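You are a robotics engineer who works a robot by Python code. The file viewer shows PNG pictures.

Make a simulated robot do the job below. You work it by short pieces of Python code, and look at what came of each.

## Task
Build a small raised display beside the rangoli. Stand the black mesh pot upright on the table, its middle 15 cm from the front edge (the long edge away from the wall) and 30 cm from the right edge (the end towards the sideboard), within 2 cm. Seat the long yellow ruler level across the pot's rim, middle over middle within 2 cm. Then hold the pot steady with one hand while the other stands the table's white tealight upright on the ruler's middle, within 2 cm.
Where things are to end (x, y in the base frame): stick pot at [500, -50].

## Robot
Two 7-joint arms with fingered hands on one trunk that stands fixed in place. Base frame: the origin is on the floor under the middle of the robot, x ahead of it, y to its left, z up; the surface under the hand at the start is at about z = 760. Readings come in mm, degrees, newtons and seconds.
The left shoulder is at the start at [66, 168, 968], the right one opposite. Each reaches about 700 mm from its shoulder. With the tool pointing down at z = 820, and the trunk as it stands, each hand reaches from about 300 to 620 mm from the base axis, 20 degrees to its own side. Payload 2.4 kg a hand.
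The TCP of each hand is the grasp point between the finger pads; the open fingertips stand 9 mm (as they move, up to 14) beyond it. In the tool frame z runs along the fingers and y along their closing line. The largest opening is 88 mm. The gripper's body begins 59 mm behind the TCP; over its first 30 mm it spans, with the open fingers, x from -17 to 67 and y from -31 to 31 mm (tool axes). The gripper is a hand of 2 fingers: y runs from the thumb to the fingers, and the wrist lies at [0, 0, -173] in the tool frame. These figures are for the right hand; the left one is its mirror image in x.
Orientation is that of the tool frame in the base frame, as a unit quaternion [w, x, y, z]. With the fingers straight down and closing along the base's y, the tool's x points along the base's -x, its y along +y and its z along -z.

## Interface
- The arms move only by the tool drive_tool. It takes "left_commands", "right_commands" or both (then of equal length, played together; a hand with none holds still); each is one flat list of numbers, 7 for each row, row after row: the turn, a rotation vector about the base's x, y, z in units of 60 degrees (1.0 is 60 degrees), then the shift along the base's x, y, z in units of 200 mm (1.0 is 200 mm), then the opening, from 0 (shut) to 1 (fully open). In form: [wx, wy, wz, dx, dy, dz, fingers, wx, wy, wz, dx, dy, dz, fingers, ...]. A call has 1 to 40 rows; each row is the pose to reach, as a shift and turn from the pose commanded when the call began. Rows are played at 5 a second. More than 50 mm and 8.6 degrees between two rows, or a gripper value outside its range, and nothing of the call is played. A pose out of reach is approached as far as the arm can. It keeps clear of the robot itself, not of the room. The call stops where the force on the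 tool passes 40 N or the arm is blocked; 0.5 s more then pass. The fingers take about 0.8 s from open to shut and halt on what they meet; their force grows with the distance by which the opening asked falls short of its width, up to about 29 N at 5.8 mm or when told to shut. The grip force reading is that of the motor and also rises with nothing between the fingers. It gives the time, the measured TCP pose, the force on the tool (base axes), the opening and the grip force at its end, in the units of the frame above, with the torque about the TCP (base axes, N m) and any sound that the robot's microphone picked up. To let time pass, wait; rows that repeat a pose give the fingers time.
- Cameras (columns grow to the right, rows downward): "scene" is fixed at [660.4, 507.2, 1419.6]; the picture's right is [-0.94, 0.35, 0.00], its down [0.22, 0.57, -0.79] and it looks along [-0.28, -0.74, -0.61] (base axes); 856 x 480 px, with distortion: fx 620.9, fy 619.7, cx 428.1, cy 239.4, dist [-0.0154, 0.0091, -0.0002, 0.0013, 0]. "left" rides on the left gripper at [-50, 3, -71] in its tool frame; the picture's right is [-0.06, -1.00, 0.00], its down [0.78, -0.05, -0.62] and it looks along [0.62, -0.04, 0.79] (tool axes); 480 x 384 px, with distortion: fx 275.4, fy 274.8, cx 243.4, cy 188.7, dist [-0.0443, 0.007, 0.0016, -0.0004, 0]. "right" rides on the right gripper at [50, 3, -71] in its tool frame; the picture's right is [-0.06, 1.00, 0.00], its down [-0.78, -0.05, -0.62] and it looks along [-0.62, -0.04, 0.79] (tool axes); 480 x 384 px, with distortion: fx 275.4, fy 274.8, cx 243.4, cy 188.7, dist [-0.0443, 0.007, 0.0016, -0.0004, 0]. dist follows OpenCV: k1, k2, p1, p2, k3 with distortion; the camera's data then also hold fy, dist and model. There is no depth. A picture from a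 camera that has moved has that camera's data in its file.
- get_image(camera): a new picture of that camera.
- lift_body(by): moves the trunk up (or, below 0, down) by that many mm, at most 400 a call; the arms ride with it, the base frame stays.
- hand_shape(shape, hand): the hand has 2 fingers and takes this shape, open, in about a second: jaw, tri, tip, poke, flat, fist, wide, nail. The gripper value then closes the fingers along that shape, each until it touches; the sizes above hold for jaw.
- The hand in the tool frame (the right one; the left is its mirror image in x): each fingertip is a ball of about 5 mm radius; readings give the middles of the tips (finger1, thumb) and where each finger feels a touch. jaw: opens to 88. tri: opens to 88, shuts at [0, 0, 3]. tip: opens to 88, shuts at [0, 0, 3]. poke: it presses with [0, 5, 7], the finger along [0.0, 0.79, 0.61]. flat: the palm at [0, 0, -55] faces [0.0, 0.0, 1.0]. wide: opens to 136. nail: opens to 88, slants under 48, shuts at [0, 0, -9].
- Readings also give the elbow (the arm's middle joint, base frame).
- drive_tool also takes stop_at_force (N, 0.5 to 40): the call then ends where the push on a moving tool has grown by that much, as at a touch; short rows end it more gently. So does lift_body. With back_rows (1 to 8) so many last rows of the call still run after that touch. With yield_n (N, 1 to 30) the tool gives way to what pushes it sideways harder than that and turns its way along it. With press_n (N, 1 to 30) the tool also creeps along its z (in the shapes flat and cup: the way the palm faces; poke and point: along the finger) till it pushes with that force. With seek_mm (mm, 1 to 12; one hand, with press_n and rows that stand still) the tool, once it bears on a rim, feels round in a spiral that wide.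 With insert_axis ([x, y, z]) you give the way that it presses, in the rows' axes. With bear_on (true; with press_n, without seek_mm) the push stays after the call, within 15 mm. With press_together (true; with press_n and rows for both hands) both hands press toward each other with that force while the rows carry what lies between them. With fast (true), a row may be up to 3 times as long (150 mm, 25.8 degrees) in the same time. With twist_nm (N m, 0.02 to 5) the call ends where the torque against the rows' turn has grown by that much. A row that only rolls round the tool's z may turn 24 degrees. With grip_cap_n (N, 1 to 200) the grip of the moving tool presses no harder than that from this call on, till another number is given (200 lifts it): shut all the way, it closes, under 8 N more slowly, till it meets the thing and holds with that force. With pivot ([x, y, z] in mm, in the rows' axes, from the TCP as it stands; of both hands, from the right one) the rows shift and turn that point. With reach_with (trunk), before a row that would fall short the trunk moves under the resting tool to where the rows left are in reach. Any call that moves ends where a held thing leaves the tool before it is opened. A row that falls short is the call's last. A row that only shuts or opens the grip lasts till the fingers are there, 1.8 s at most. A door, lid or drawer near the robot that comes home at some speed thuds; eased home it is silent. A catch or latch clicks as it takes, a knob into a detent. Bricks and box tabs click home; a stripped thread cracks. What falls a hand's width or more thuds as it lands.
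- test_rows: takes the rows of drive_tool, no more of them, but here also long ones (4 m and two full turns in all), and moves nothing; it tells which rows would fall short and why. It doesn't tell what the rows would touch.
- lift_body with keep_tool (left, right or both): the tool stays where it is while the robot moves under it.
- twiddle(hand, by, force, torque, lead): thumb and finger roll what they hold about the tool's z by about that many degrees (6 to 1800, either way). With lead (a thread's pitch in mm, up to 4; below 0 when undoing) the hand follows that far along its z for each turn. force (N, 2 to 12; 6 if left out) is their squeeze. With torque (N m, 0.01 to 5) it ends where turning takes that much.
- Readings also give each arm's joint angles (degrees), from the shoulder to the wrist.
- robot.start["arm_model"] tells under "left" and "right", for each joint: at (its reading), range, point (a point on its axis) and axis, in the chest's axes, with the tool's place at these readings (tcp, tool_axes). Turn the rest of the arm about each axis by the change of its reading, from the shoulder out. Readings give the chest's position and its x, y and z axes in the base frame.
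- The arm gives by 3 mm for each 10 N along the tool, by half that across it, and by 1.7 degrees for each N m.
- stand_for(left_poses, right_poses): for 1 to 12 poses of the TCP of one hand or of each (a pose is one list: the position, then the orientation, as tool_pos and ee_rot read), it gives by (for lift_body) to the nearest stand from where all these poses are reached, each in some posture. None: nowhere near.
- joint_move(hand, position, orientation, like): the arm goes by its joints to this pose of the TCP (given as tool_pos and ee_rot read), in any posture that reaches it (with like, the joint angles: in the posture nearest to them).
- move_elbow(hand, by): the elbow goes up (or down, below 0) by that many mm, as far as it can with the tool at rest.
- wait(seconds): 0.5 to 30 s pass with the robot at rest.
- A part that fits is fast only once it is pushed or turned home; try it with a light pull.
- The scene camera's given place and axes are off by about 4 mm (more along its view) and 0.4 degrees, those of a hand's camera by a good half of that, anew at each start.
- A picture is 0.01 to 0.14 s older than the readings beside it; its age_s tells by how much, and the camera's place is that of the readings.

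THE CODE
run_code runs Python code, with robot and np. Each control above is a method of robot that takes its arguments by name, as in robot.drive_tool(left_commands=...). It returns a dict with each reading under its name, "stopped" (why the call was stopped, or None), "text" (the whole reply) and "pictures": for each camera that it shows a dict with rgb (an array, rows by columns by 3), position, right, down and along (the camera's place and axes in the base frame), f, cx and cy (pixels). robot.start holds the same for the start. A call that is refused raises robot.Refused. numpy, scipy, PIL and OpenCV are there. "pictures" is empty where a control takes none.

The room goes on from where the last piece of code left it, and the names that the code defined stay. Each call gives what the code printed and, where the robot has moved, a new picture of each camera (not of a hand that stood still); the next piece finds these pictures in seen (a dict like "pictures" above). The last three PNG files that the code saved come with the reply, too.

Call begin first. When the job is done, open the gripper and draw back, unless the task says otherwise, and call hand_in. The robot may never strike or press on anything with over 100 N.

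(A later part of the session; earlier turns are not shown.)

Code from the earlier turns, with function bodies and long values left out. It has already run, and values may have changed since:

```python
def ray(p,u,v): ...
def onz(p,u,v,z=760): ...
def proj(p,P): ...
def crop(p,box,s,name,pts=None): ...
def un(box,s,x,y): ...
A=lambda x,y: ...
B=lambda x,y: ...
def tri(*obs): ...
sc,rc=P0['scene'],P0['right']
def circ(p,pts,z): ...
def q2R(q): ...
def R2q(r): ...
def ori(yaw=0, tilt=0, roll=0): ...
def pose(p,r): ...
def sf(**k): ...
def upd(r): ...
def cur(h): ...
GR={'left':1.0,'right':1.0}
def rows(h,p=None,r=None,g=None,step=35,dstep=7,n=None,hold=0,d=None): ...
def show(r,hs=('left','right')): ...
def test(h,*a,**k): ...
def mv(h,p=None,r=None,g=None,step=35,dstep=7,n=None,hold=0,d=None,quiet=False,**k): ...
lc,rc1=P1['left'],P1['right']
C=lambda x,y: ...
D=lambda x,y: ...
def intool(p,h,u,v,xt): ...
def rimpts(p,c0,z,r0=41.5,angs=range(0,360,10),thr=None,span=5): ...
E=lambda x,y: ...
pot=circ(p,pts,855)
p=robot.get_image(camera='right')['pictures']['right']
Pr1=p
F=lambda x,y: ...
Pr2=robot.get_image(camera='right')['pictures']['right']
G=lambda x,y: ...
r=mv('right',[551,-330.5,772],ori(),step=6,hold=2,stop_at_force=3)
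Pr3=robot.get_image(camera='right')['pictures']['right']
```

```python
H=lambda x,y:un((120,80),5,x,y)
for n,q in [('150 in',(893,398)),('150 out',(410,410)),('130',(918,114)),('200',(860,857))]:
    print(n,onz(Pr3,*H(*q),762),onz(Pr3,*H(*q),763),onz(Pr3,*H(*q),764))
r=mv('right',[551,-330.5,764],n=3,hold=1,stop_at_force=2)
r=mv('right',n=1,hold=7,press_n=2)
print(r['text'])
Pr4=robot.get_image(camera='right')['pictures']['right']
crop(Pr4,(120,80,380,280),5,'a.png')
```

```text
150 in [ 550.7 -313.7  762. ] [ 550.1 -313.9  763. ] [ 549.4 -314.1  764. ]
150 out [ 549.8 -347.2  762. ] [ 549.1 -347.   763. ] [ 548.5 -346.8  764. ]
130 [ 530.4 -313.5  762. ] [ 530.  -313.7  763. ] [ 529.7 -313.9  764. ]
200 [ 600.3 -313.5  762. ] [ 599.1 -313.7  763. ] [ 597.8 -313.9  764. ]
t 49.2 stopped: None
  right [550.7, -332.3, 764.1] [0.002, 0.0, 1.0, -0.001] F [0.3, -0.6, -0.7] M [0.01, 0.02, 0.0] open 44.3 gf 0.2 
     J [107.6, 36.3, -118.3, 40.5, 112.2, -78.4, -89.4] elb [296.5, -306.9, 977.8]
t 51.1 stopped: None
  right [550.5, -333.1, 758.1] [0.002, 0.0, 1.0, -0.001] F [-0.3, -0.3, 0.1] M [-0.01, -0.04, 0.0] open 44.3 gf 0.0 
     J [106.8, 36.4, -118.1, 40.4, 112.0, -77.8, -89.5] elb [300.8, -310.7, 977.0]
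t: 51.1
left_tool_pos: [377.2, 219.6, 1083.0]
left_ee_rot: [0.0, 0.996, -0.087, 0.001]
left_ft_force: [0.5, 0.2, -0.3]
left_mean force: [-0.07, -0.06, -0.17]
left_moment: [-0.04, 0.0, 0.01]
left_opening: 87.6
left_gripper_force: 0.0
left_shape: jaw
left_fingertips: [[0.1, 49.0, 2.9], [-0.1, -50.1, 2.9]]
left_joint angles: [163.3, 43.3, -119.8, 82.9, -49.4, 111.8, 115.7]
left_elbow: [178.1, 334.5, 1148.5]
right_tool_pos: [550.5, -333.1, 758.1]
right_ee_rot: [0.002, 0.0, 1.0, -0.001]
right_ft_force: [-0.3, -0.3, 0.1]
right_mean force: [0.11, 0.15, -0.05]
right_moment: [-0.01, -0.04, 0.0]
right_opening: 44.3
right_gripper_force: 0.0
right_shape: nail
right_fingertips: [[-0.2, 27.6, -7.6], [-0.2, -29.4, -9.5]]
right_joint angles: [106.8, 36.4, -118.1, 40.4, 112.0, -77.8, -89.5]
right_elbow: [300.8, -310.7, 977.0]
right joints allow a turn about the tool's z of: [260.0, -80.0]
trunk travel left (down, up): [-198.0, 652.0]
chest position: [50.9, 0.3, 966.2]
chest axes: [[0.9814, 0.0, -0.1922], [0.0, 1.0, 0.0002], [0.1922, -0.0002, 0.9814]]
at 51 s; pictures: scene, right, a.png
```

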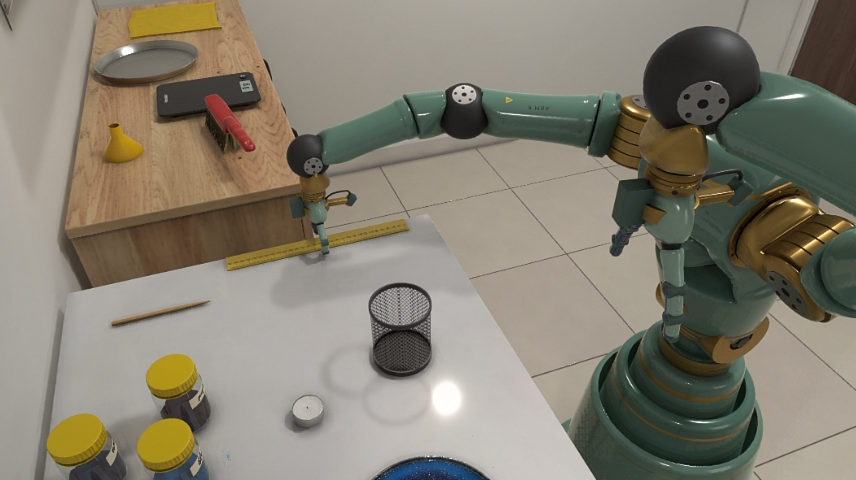

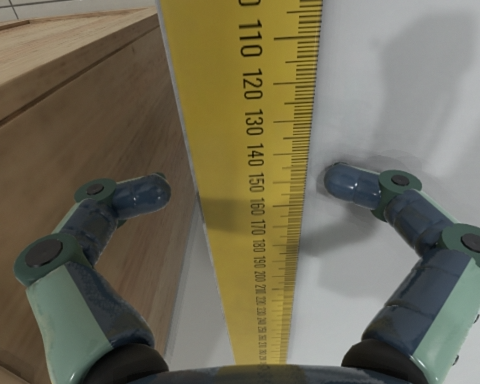

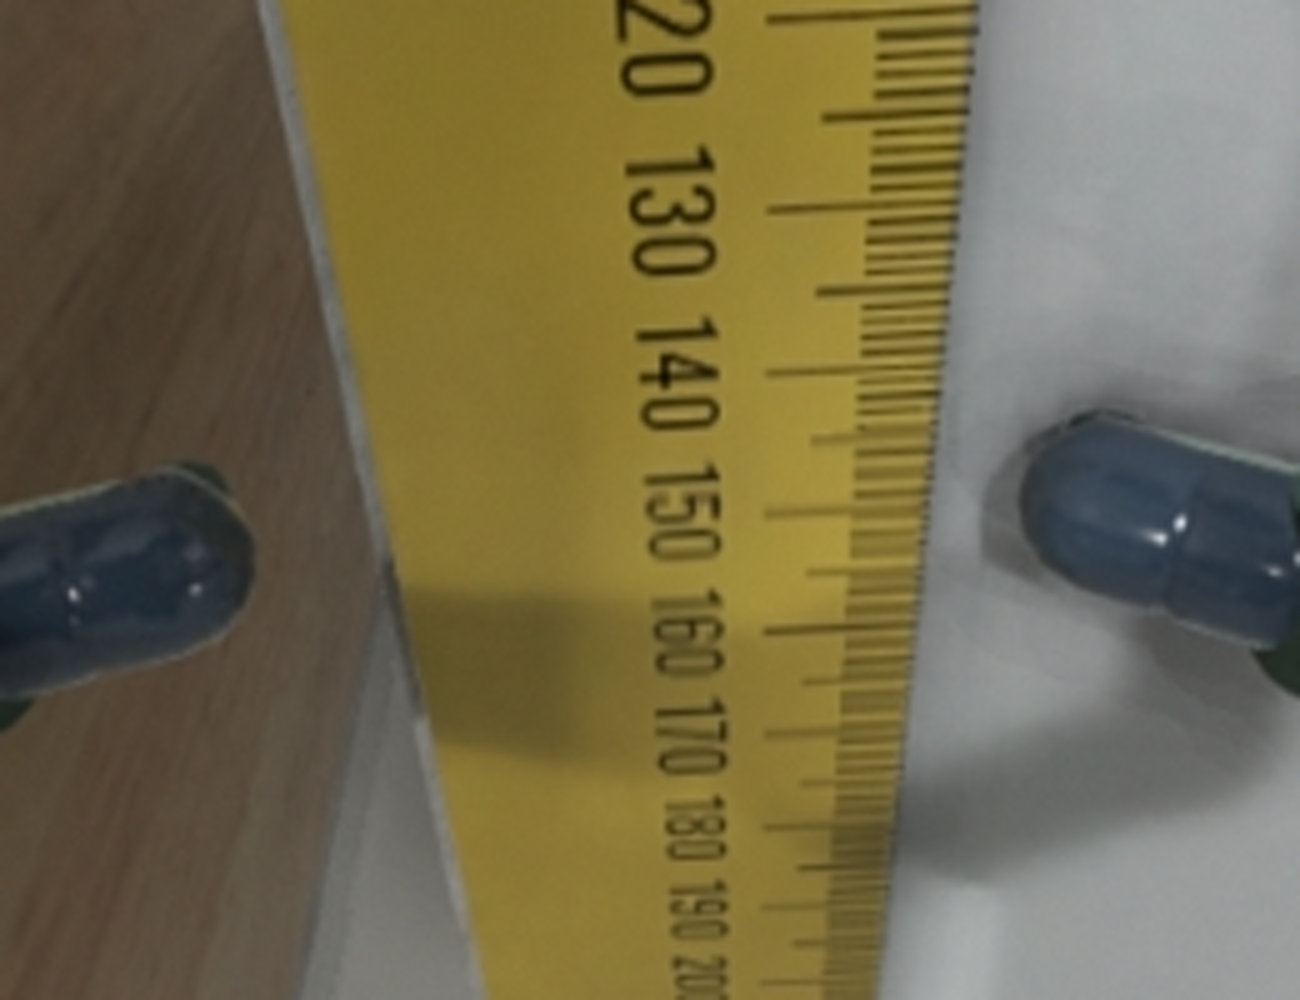

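```python
r=mv('right',d=[0,2.5,0],n=2,hold=1)
r=mv('right',n=1,hold=8,press_n=2)
print(r['right_mean force'],r['right_fingertips'],r.get('right_touch'))
Pr4=robot.get_image(camera='right')['pictures']['right']
crop(Pr4,(120,80,380,280),5,'a.png')
```

```text
t 51.8 stopped: None
  right [551.2, -329.3, 758.9] [0.002, -0.001, 1.0, -0.001] F [0.1, -0.8, 1.1] M [-0.01, 0.01, 0.0] open 44.3 gf 0.0 
     J [106.9, 36.4, -118.0, 41.0, 111.9, -77.7, -88.9] elb [299.9, -308.3, 973.7]
t 54.0 stopped: None
  right [550.7, -328.9, 757.7] [0.002, 0.0, 1.0, 0.0] F [1.2, 0.4, 2.3] M [0.04, 0.01, -0.04] open 43.8 gf 0.1 
     J [106.7, 36.3, -117.9, 40.8, 111.9, -77.6, -89.0] elb [299.2, -308.1, 973.0]
  > right_touch: [[1.4, 26.8, -3.3], -]
[0.32, 0.54, 1.81] [[-0.2, 27.6, -7.6], [-0.2, -29.4, -9.5]] [[1.4, 26.8, -3.3], None]
at 54 s; pictures: scene, a.png
```

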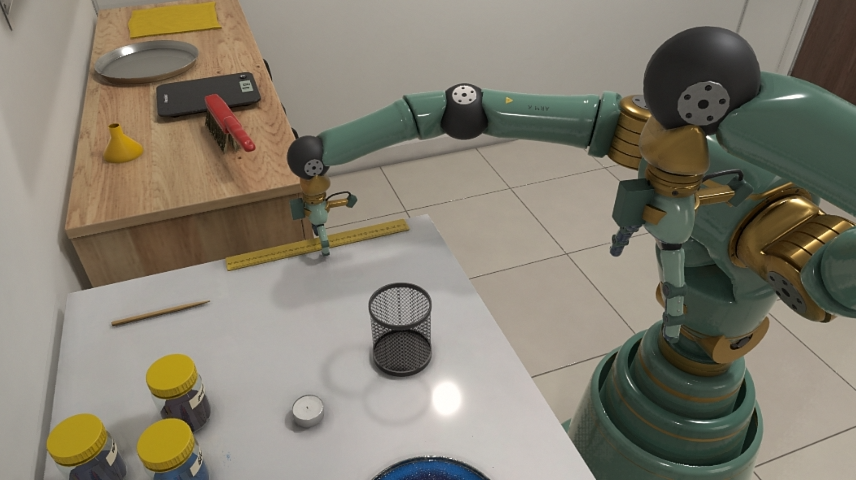

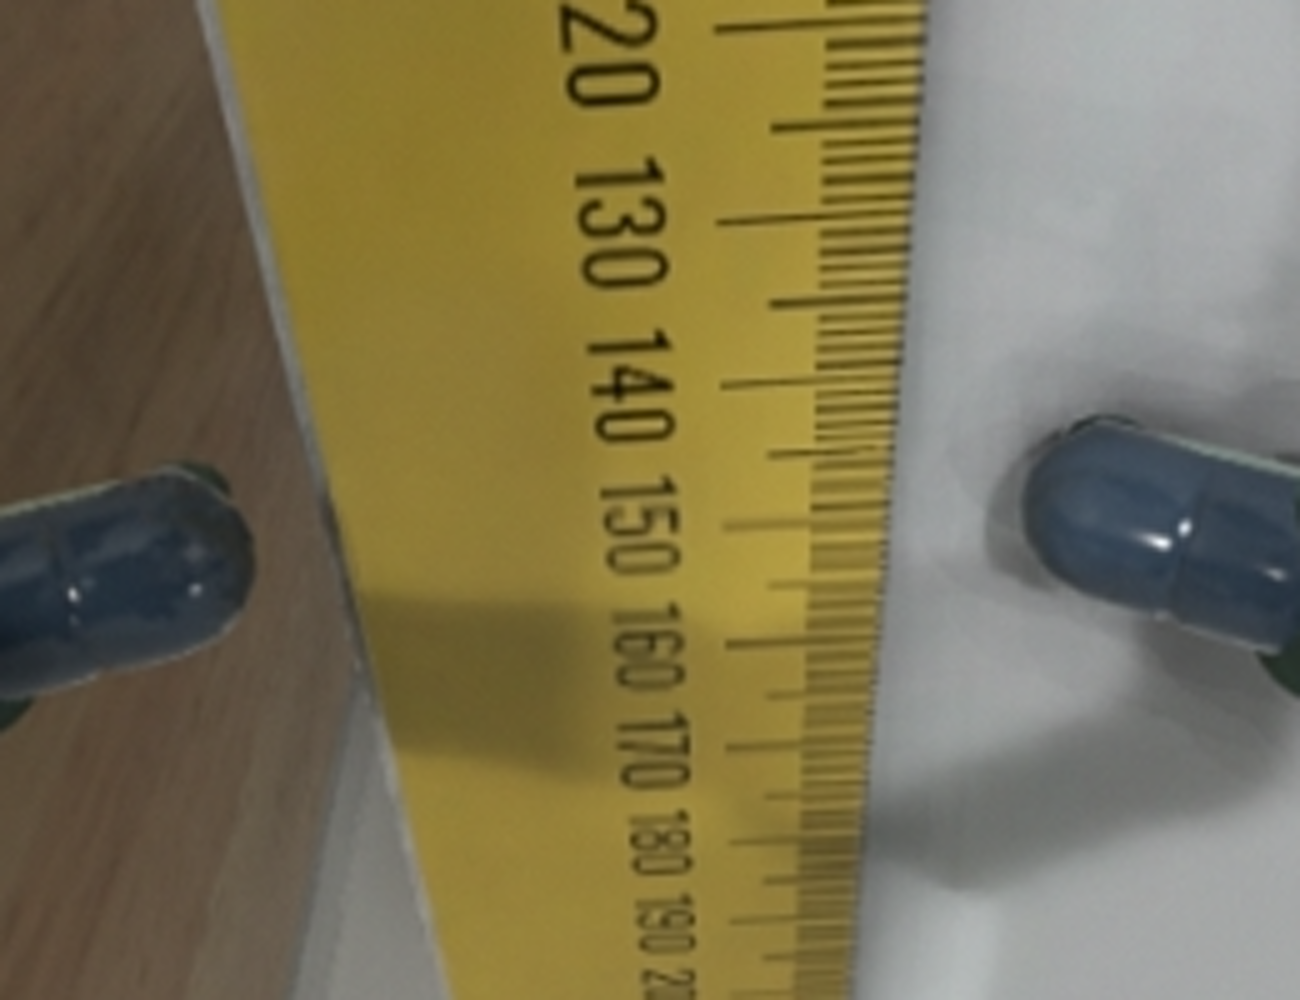

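```python
r=mv('right',g=0.0,n=1,hold=4,press_n=2.5,grip_cap_n=5)
print(r['right_mean force'],r['right_fingertips'],r.get('right_touch'))
Pr5=robot.get_image(camera='right')['pictures']['right']
crop(Pr5,(120,80,380,280),5,'a.png')
```

```text
t 56.4 stopped: None
  right [550.8, -328.9, 757.6] [0.002, 0.0, 1.0, -0.002] F [-0.1, -0.7, 2.8] M [-0.05, 0.04, 0.02] open 28.3 gf 5.1 
     J [106.6, 36.2, -117.8, 40.8, 111.7, -77.6, -88.9] elb [299.2, -308.1, 973.0]
  > right_touch: [[0.4, 14.9, -5.0], [-0.5, -19.6, -5.1]]
[-0.27, -0.81, 3.33] [[0.3, 17.5, -9.4], [-0.5, -21.4, -9.2]] [[0.4, 14.9, -5.0], [-0.5, -19.6, -5.1]]
at 56 s; pictures: scene, right, a.png
```

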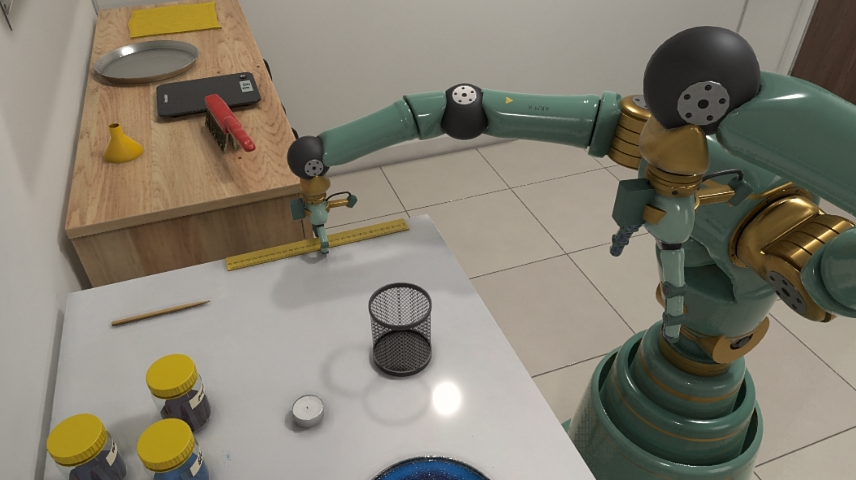

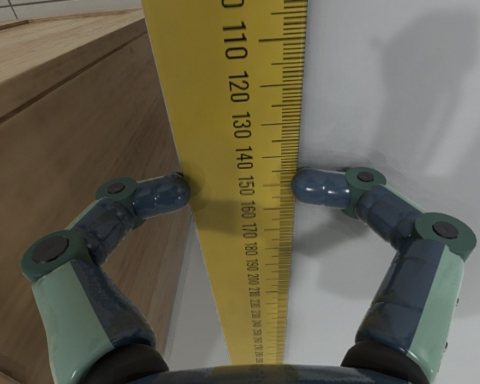

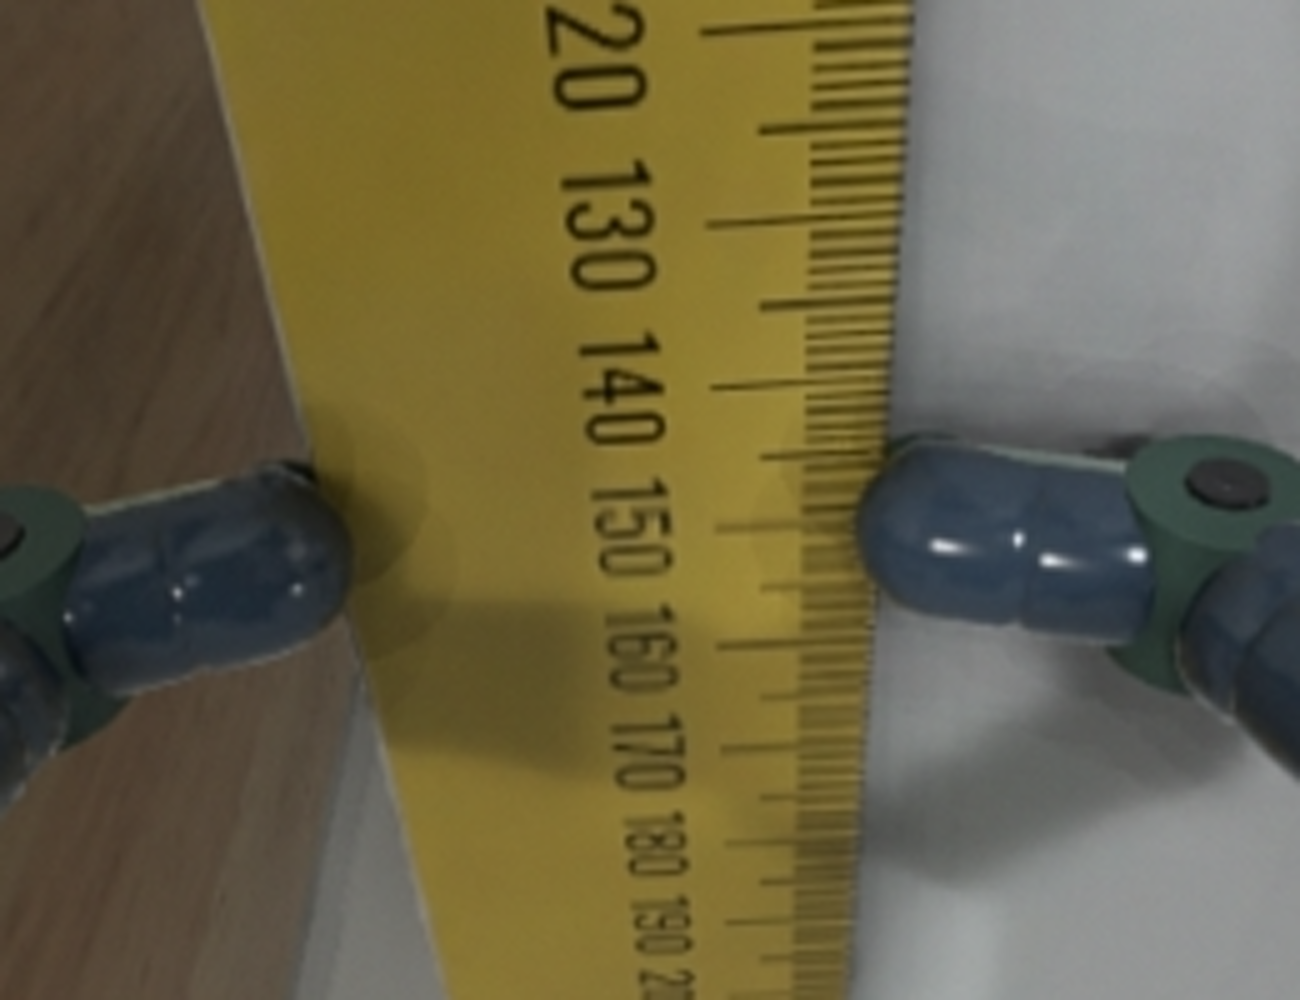

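```python
r=mv('right',d=[0,1,6],n=2,hold=1)
r=mv('right',d=[0,25,6],n=5,hold=3)
print(r['right_mean force'],r['right_fingertips'],r.get('right_touch'))
```

```text
t 57.1 stopped: None
  right [550.9, -329.1, 762.3] [0.002, 0.0, 1.0, -0.001] F [-0.2, -0.1, -0.3] M [0.03, 0.04, -0.06] open 27.5 gf 5.1 
     J [107.3, 36.4, -117.6, 41.1, 111.5, -78.3, -88.7] elb [298.2, -308.2, 976.4]
  > right_touch: [[-0.8, 14.5, -3.7], [0.5, -19.2, -3.8]]
t 58.8 stopped: None
  right [550.9, -302.3, 770.0] [0.002, 0.0, 1.0, -0.001] F [-0.1, 0.2, -0.5] M [0.0, -0.01, 0.0] open 27.4 gf 4.8 
     J [109.0, 36.1, -117.1, 47.0, 110.2, -78.2, -82.8] elb [297.0, -309.2, 985.8]
  > right_touch: [[0.3, 14.9, -4.5], [0.4, -19.2, -3.7]]
[0.02, 0.04, -0.56] [[0.3, 17.5, -9.4], [-0.5, -21.4, -9.2]] [[0.3, 14.9, -4.5], [0.4, -19.2, -3.7]]
at 59 s; pictures: scene, right
```

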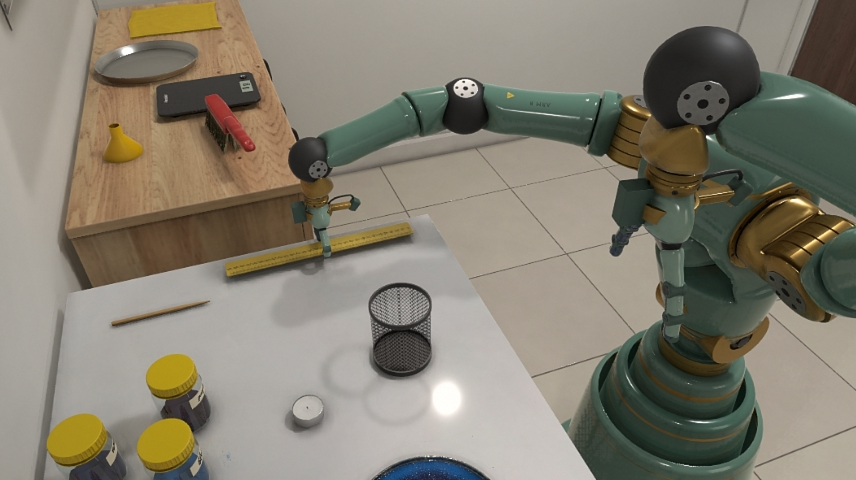

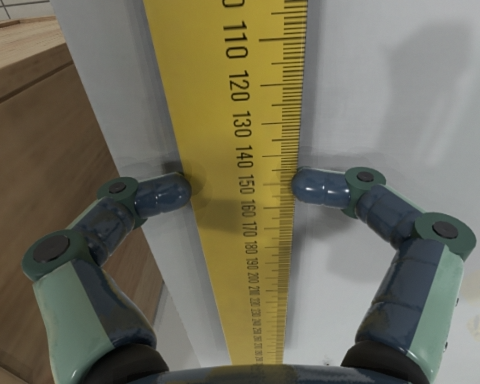

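```python
r=mv('right',[530,-260,895],ori(),step=9,hold=1)
print(r.get('right_touch'))
RY=ori(-15)
tgt=np.array([pot[0],pot[1],890])-RY.apply([0,-2.2,0])
print(tgt)
r=mv('right',tgt,RY,step=11,hold=3)
```

```text
t 63.1 stopped: None
  right [530.2, -260.7, 894.6] [-0.003, -0.001, 1.0, 0.001] F [0.4, 0.8, -0.1] M [0.02, 0.0, 0.01] open 26.7 gf 5.4 
     J [125.9, 37.2, -116.5, 59.1, 112.5, -91.4, -72.5] elb [278.2, -309.5, 1053.9]
  > right_touch: [[-0.5, 15.0, -3.8], [-0.3, -18.5, -3.6]]
[[-0.5, 15.0, -3.8], [-0.3, -18.5, -3.6]]
[498.8 -46.7 890. ]
t 68.4 stopped: None
  right [498.5, -46.6, 889.0] [0.001, 0.129, 0.992, 0.001] F [-0.7, -0.3, 0.1] M [0.01, -0.01, 0.03] open 26.8 gf 4.8 
     J [127.1, 16.1, -113.6, 71.4, 118.9, -84.2, -26.6] elb [311.2, -215.9, 1075.5]
  > right_touch: [[0.1, 14.5, -2.9], [-0.2, -19.4, -4.1]]
at 68 s; pictures: scene, right
```

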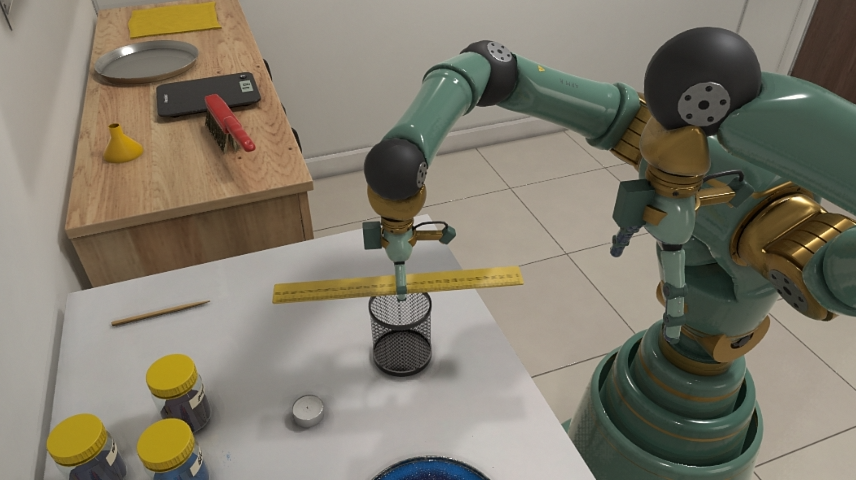

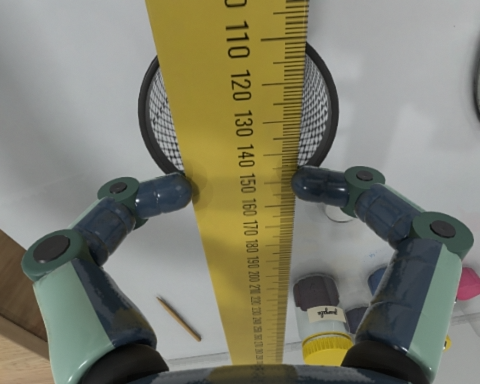

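```python
p=seen['right'];pts=rimpts(p,(498,-49),855,angs=list(range(-145,-55,8))+list(range(25,115,8)));print(circ(p,pts,855),len(pts))
zr=cur('right')[0][2]+5.5
print('ruler mid',(onz(p,195,188,zr)+onz(p,297,184,zr))/2)
r=mv('right',[498.8,-46.7,862],RY,step=6,hold=2,stop_at_force=2.5)
```

```text
[499.3 -49.2  41.5] 18
ruler mid [500.  -46.4 894.5]
t 70.1 stopped: None
  right [498.9, -47.7, 862.3] [0.002, 0.132, 0.991, -0.002] F [-0.4, 1.0, -0.2] M [0.0, -0.01, 0.01] open 26.5 gf 5.0 
     J [124.5, 16.9, -114.4, 73.8, 116.4, -80.9, -24.9] elb [313.7, -220.8, 1065.1]
  > right_touch: [[-0.5, 13.8, -4.2], [0.3, -20.3, -2.3]]
at 70 s; pictures: scene, right
```

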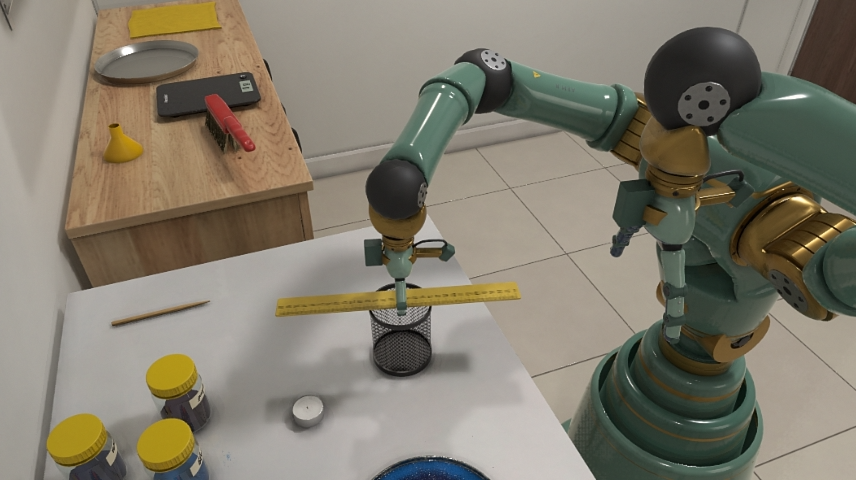

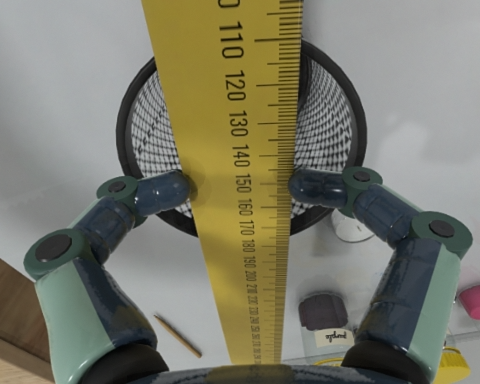

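```python
p0,_=cur('right')
if r['stopped'] is None and np.linalg.norm(p0[:2]-[498.8,-46.7])<4:
    r=mv('right',d=[0,0,850.5-p0[2]],n=12,stop_at_force=2)
    r=upd(robot.wait(seconds=0.6));print(r['right_mean force'],r['right_tool_pos'],r.get('right_touch'))
a=robot.get_image(camera='scene')['pictures']['scene'];crop(a,(260,230,540,400),4,'a.png')
```

```text
t 72.2 stopped: stopped in row 8 (right hand): the force on the tool changed by as much as was asked; the commanded pose now lies on the row's line, as far along as the tool got
  right [500.5, -48.1, 856.4] [0.002, 0.132, 0.991, -0.001] F [0.3, -0.2, 0.1] M [0.0, 0.02, 0.0] open 27.1 gf 5.5 
     J [123.7, 16.8, -114.4, 73.7, 115.9, -80.4, -24.8] elb [315.5, -223.4, 1059.1]
  > right_touch: [[-0.6, 15.6, -3.8], [0.5, -19.3, -4.5]]
[-0.06, -0.42, -0.31] [500.5, -48.1, 856.4] [[-0.2, 15.2, -4.0], [0.3, -18.5, -4.2]]
at 73 s; pictures: scene, right, a.png
```

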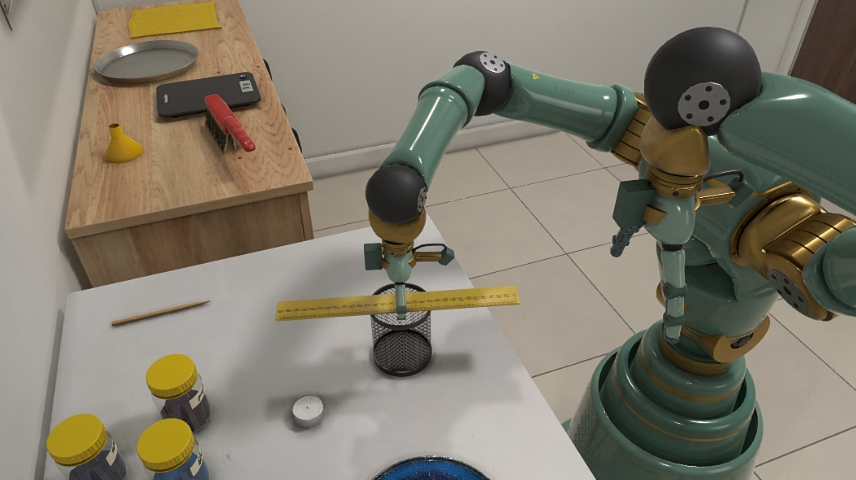

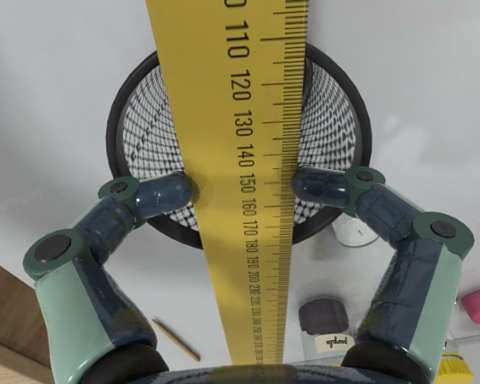

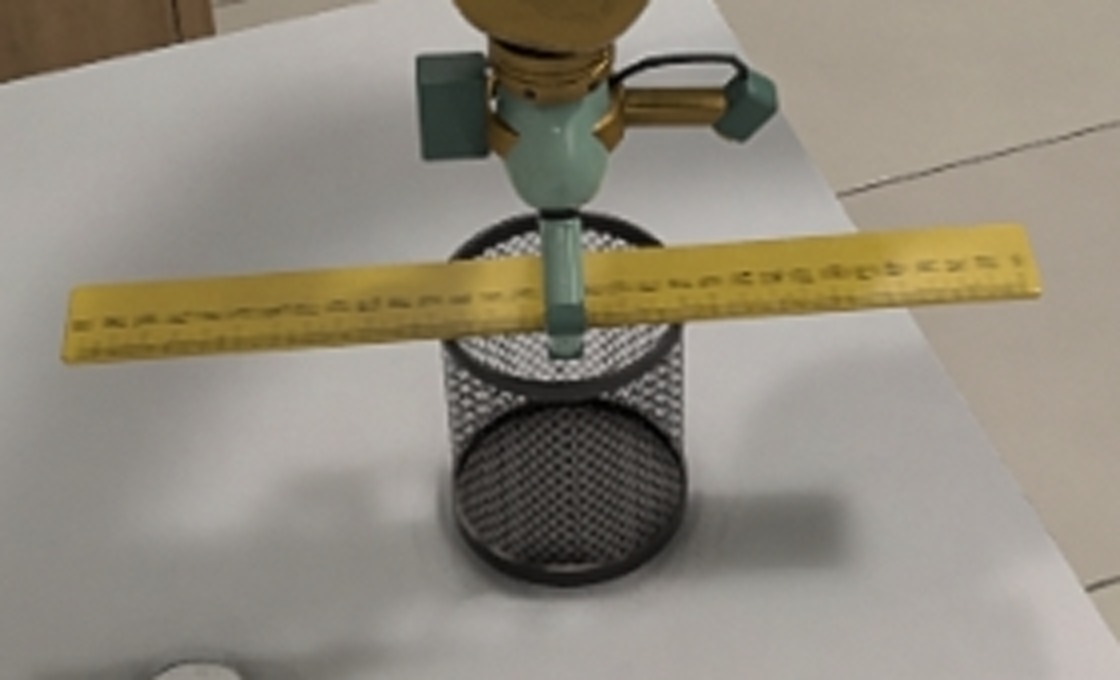

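```python
for i in range(3):
    r=mv('right',n=1,hold=6,press_n=1,quiet=True);print(r['stopped'],r['right_mean force'],r['right_tool_pos'],r.get('right_touch'))
    if r['right_mean force'][2]>0.6: break
r=upd(robot.wait(seconds=0.6));print(r['right_mean force'],r['right_tool_pos'],r.get('right_touch'))
p=robot.get_image(camera='right')['pictures']['right'];crop(p,(80,20,400,280),4,'a.png')
```

```text
None [-0.18, -0.04, 1.25] [500.4, -48.0, 856.3] [[0.2, 14.9, -3.6], [0.5, -18.7, -4.2]]
[0.15, 0.21, 0.04] [500.4, -47.9, 856.4] [[-0.1, 15.1, -3.9], [0.2, -18.9, -4.2]]
at 75 s; pictures: scene, a.png
```

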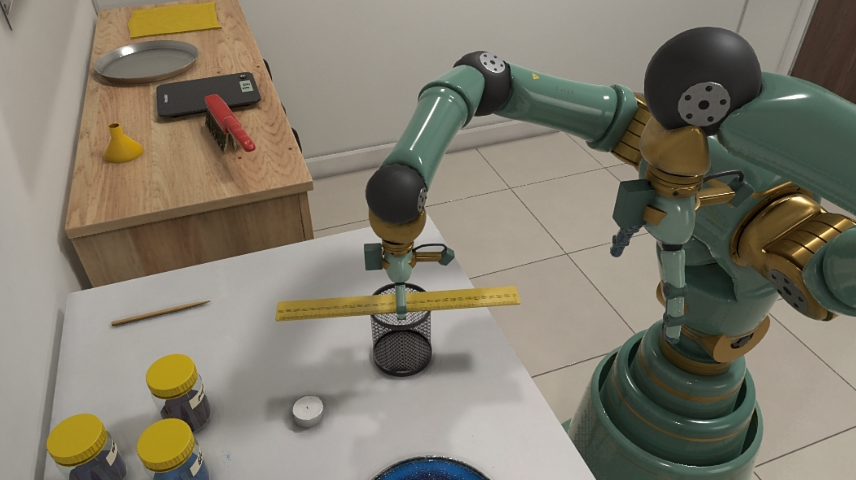

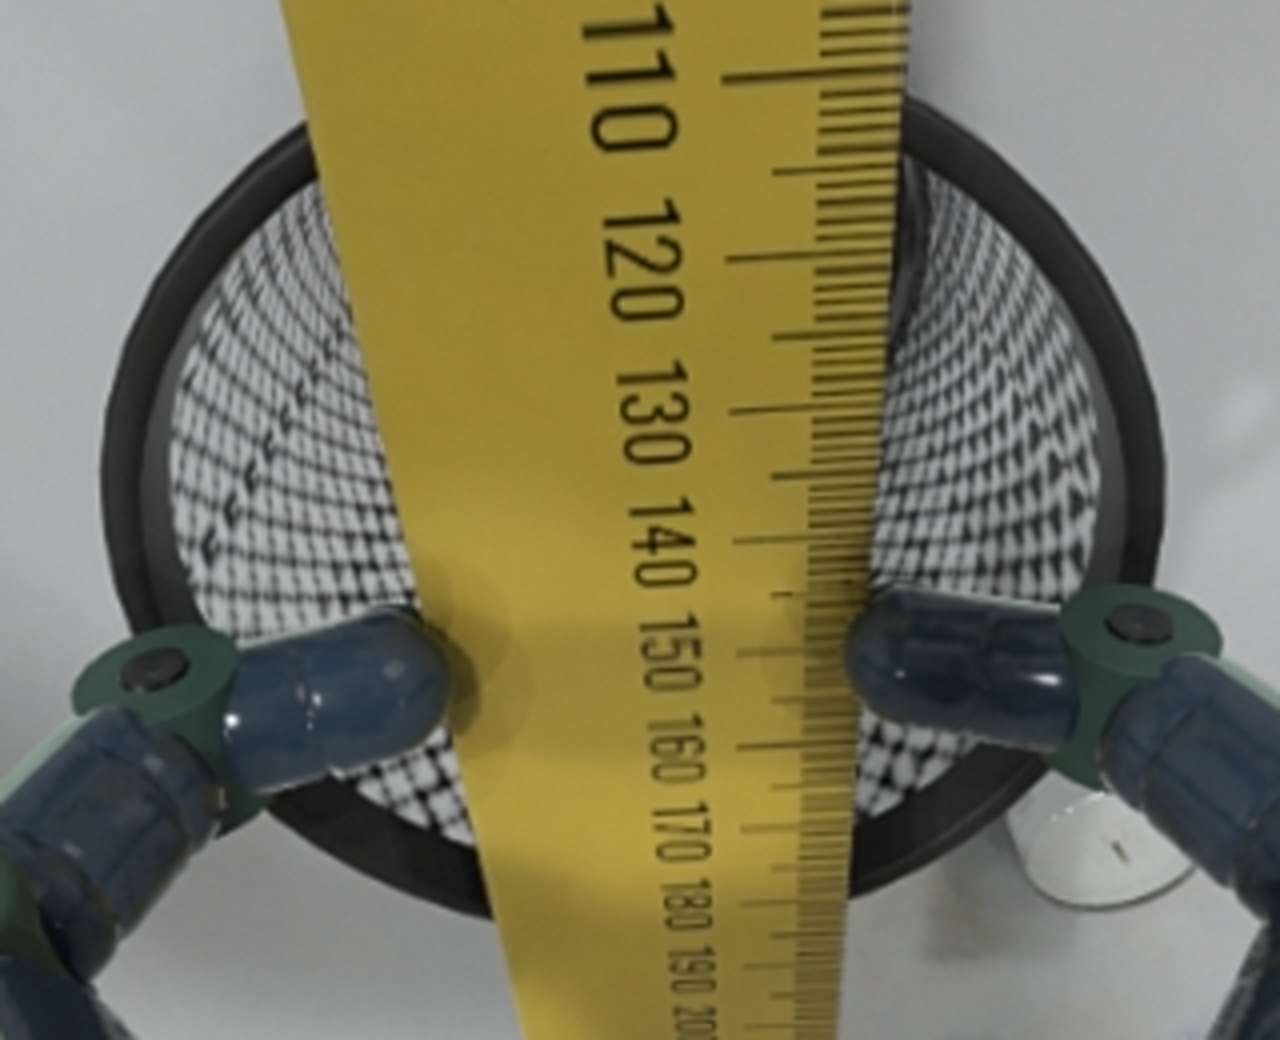

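```python
r=mv('right',g=0.5,n=1,hold=4);print(r.get('right_touch'),r['right_fingertips'])
r=mv('right',d=[0,0,12],n=4)
r=mv('right',d=[0,0,60],step=15,hold=2)
```

```text
t 77.0 stopped: None
  right [500.5, -47.9, 856.4] [0.002, 0.132, 0.991, -0.002] F [0.1, 0.0, -0.4] M [-0.02, 0.01, -0.01] open 42.5 gf 0.0 
     J [123.7, 16.8, -114.4, 73.7, 115.8, -80.4, -24.8] elb [316.6, -222.3, 1056.6]
None [[-0.3, 26.9, -7.6], [0.2, -27.6, -9.5]]
t 78.1 stopped: None
  right [499.4, -48.3, 868.5] [0.002, 0.132, 0.991, -0.001] F [-0.5, -0.9, -0.5] M [-0.01, 0.03, 0.01] open 42.5 gf 0.0 
     J [124.6, 16.7, -113.5, 72.9, 116.4, -82.1, -25.3] elb [317.4, -223.5, 1064.4]
t 79.4 stopped: None
  right [499.3, -46.6, 929.1] [0.002, 0.132, 0.991, -0.002] F [0.6, 1.0, 0.4] M [-0.02, -0.02, -0.02] open 42.5 gf 0.0 
     J [128.9, 15.1, -109.2, 66.2, 118.8, -91.1, -28.0] elb [304.1, -213.8, 1085.5]
at 79 s; pictures: scene, right
```

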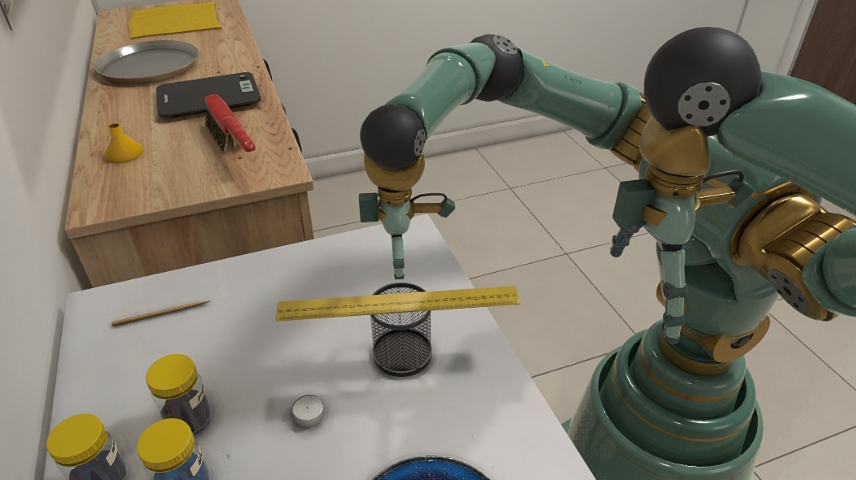

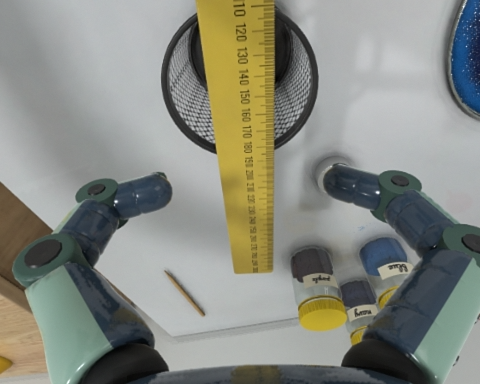

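```python
Pq=dict(seen);p=seen['right'];crop(p,(150,0,350,290),4,'a.png')
pts=rimpts(p,(498,-49),858,angs=list(range(-145,-55,8))+list(range(25,115,8)));print(circ(p,pts,858),len(pts))
r=mv('right',[440,-230,1010],ori(0),step=30,hold=1)
for yaw in (45,60,75):
  for t in (60,70):
    for Lp in ([pose([639,5,770],ori(-16,30,180))],):
        print(yaw,t,sf(right_poses=[pose([498,-49,815],ori(yaw,t)),pose(np.array([498,-49,815])-90*ori(yaw,t).apply([0,0,1]),ori(yaw,t))]))
for t in (15,20,25,30,35,40):
    print(t,sf(left_poses=[pose([639,5,771],ori(-16,t,180)),pose([499,-49,872],ori(-16,t,180))]))
```

```text
[498.  -49.1  40.5] 24
t 82.1 stopped: None
  right [440.2, -229.6, 1009.6] [0.0, 0.0, 1.0, 0.002] F [-0.2, -0.5, 0.2] M [0.01, -0.03, 0.0] open 42.5 gf 0.1 
     J [143.2, 45.4, -109.5, 80.6, 117.0, -106.0, -55.9] elb [227.1, -343.5, 1099.6]
45 60 by: 0.0
45 70 by: 0.0
60 60 by: 0.0
60 70 by: 0.0
75 60 by: 0.0
75 70 by: 0.0
15 by: None
20 by: None
25 by: None
30 by: -100.0
35 by: -100.0
40 by: -100.0
at 82 s; pictures: scene, right, a.png
```

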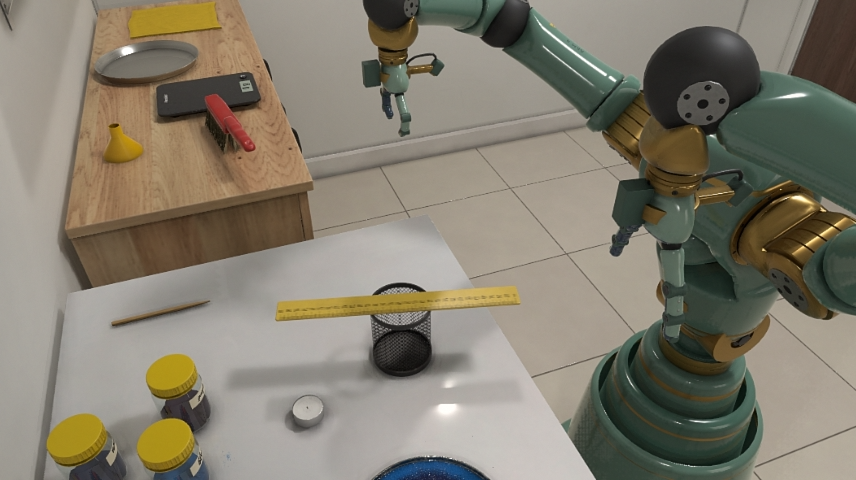

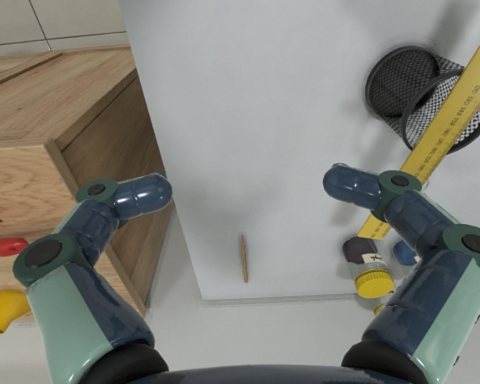

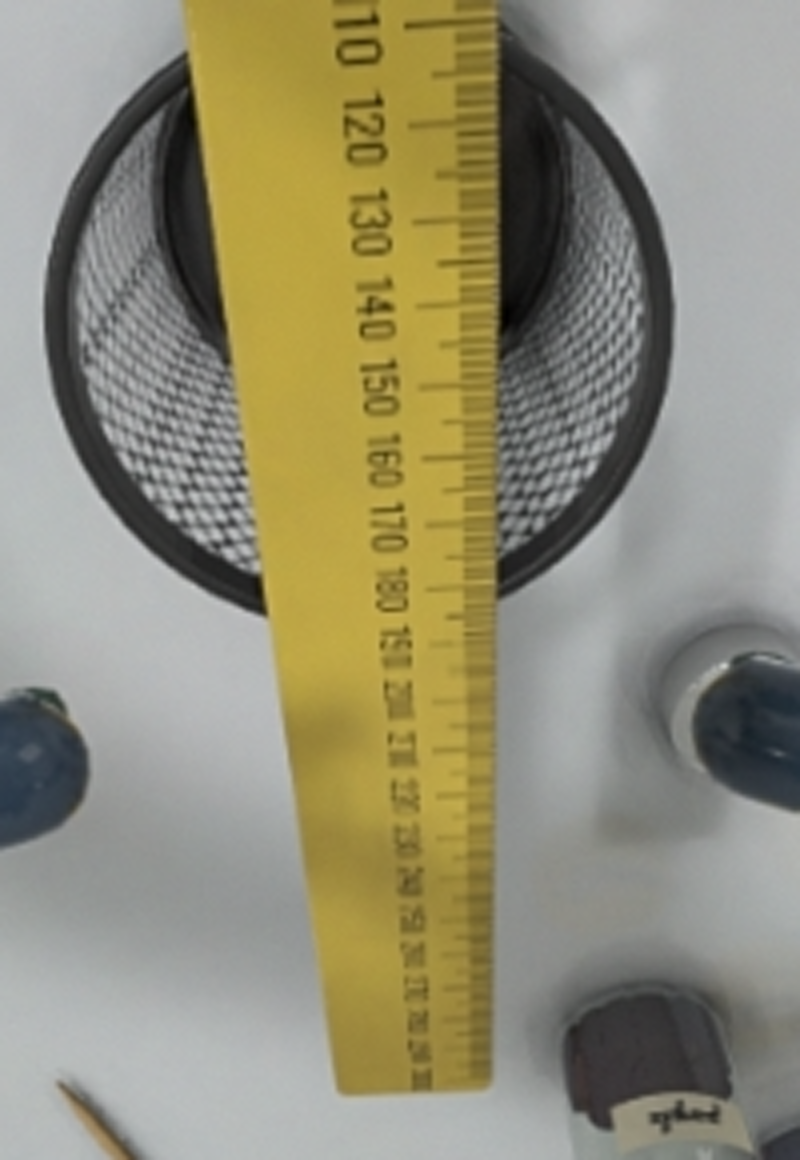

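```python
I_=lambda x,y:un((150,0),4,x,y)
p=Pq['right']
for z in (860,862): print(z,(onz(p,*I_(497,384),z)+onz(p,*I_(237,393),z))/2,onz(p,*I_(497,384),z),onz(p,*I_(492,1088),z),onz(p,*I_(337,1094),z))
for i in range(2):
    r=upd(robot.lift_body(by=-50));show(r);print(r['chest position'],r['chest axes'],r['trunk travel left (down, up)'])
```

```text
860 [500.3 -48.8 860. ] [505.2 -32.7 860. ] [653.8 -72.9 860. ] [ 645.1 -105.4  860. ]
862 [499.7 -48.6 862. ] [504.4 -32.7 862. ] [650.9 -72.4 862. ] [ 642.4 -104.4  862. ]
t 83.9 stopped: None
  left [376.4, 221.1, 1031.7] [0.0, 0.996, -0.088, -0.001] F [0.6, -0.4, 0.7] M [0.03, -0.02, 0.02] open 87.6 gf 0.0 
     J [161.3, 46.8, -110.7, 86.1, -52.2, 115.4, 120.7] elb [192.2, 350.2, 1085.2]
  right [440.7, -231.0, 959.6] [-0.002, 0.0, 1.0, -0.001] F [0.2, -0.3, 0.3] M [0.01, 0.04, -0.01] open 42.5 gf 0.0 
     J [133.9, 48.3, -89.2, 83.4, 108.8, -115.5, -50.5] elb [247.8, -351.1, 1017.4]
[60.8, -0.5, 920.7] [[0.9727, 0.0, -0.2322], [0.0, 1.0, 0.0001], [0.2322, -0.0001, 0.9727]] [-149.0, 701.0]
t 85.2 stopped: None
  left [376.6, 221.6, 981.9] [0.0, 0.996, -0.088, 0.0] F [-0.4, 0.3, 0.7] M [-0.01, 0.0, -0.01] open 87.6 gf 0.1 
     J [166.3, 48.0, -111.5, 88.7, -50.7, 115.4, 122.1] elb [195.5, 353.7, 1034.4]
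  right [440.7, -231.7, 909.9] [-0.001, 0.0, 1.0, 0.0] F [0.4, 0.5, -0.9] M [0.01, 0.01, 0.0] open 42.5 gf 0.1 
     J [138.3, 50.1, -89.8, 86.9, 110.5, -115.5, -48.5] elb [255.2, -355.2, 968.7]
[72.1, 1.0, 870.8] [[0.96, 0.0, -0.28], [0.0, 1.0, 0.0], [0.28, 0.0, 0.96]] [-99.0, 751.0]
at 85 s; pictures: scene, right, left
```

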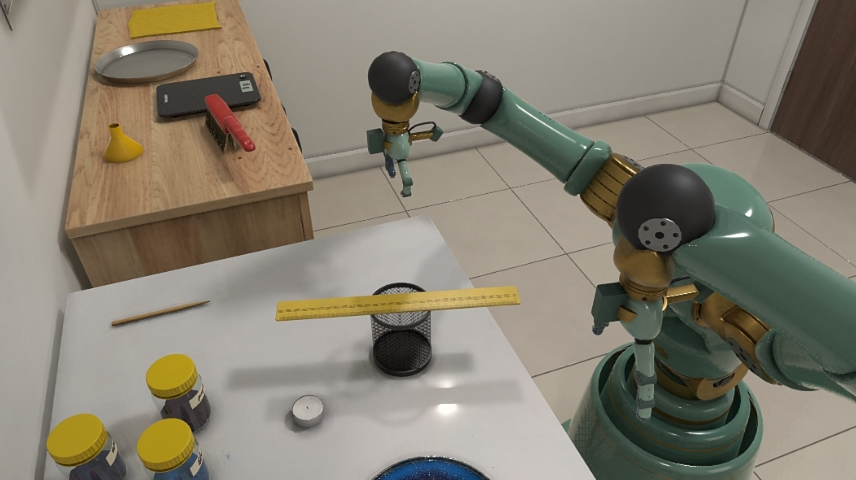

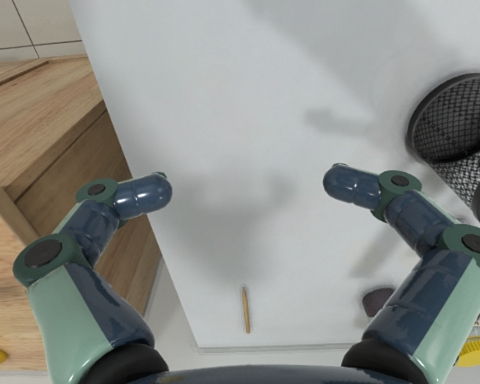

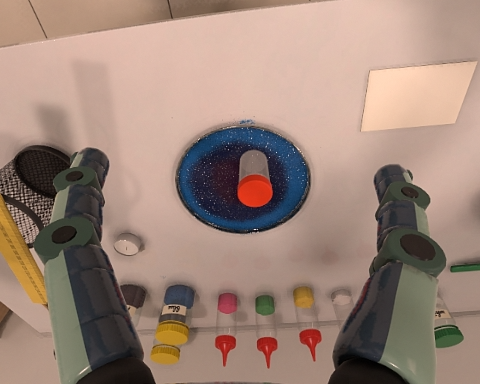

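```python
l2=seen['left']
print('tube top',tri((lc,C(757,437)),(l2,(254.5,192))))
LT=ori(-16,28,180)
test('left',[590,40,940],LT)
test('left',[639,5,771],LT)
r=mv('left',[560,90,960],LT,step=22,dstep=5,hold=1)
```

```text
tube top (array([508.6, 218.1, 827.7]), [0.5, 0.5])
every row is in reach
left fingertips at the last pose, as now bent (base frame): [[578.0, -8.0, 937.0], [606.0, 88.0, 937.0]]
every row is in reach
left fingertips at the last pose, as now bent (base frame): [[627.0, -43.0, 768.0], [655.0, 53.0, 768.0]]
t 88.4 stopped: None
  left [559.0, 91.7, 960.6] [0.034, 0.961, -0.133, 0.238] F [-0.6, 0.0, 0.7] M [0.0, 0.01, 0.03] open 87.6 gf 0.1 
     J [147.7, 24.1, -106.6, 66.8, -68.0, 81.0, 115.5] elb [285.8, 253.2, 1028.9]
at 88 s; pictures: scene, left
```

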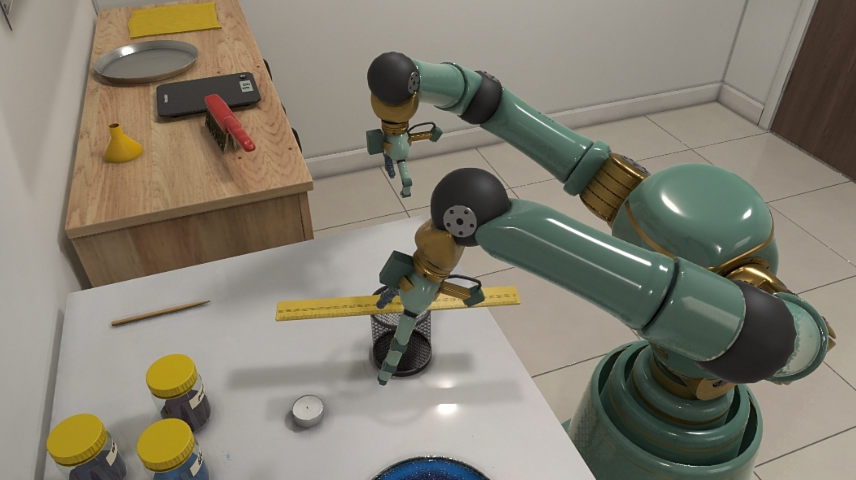

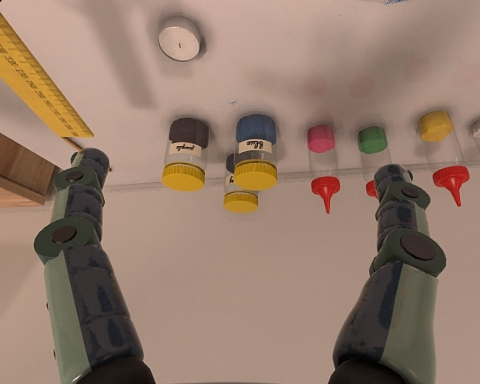

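```python
l3=seen['left']
zt=LT.apply([0,0,1])
r=mv('left',np.array([639,5,771])-110*zt,LT,g=0.72,step=16,hold=1)
r=mv('left',np.array([639,5,771])-55*zt,LT,step=10,hold=2)
l4=robot.get_image(camera='left')['pictures']['left'];crop(l4,(140,0,340,200),5,'a.png');crop(l3,(140,0,220,80),8,'b.png')
```

```text
t 90.6 stopped: None
  left [590.0, 17.6, 867.6] [0.034, 0.961, -0.135, 0.239] F [0.2, -1.1, -0.1] M [-0.02, 0.01, -0.01] open 64.0 gf 0.0 
     J [138.0, 14.0, -110.9, 66.7, -72.4, 68.1, 124.1] elb [322.8, 209.1, 1001.5]
t 92.3 stopped: None
  left [615.2, 14.0, 819.8] [0.034, 0.961, -0.135, 0.239] F [0.2, 0.7, -0.3] M [-0.02, 0.0, 0.03] open 64.0 gf 0.0 
     J [131.2, 11.1, -112.5, 61.3, -75.0, 63.3, 122.3] elb [338.0, 192.6, 970.6]
at 92 s; pictures: scene, left, a.png, b.png
```

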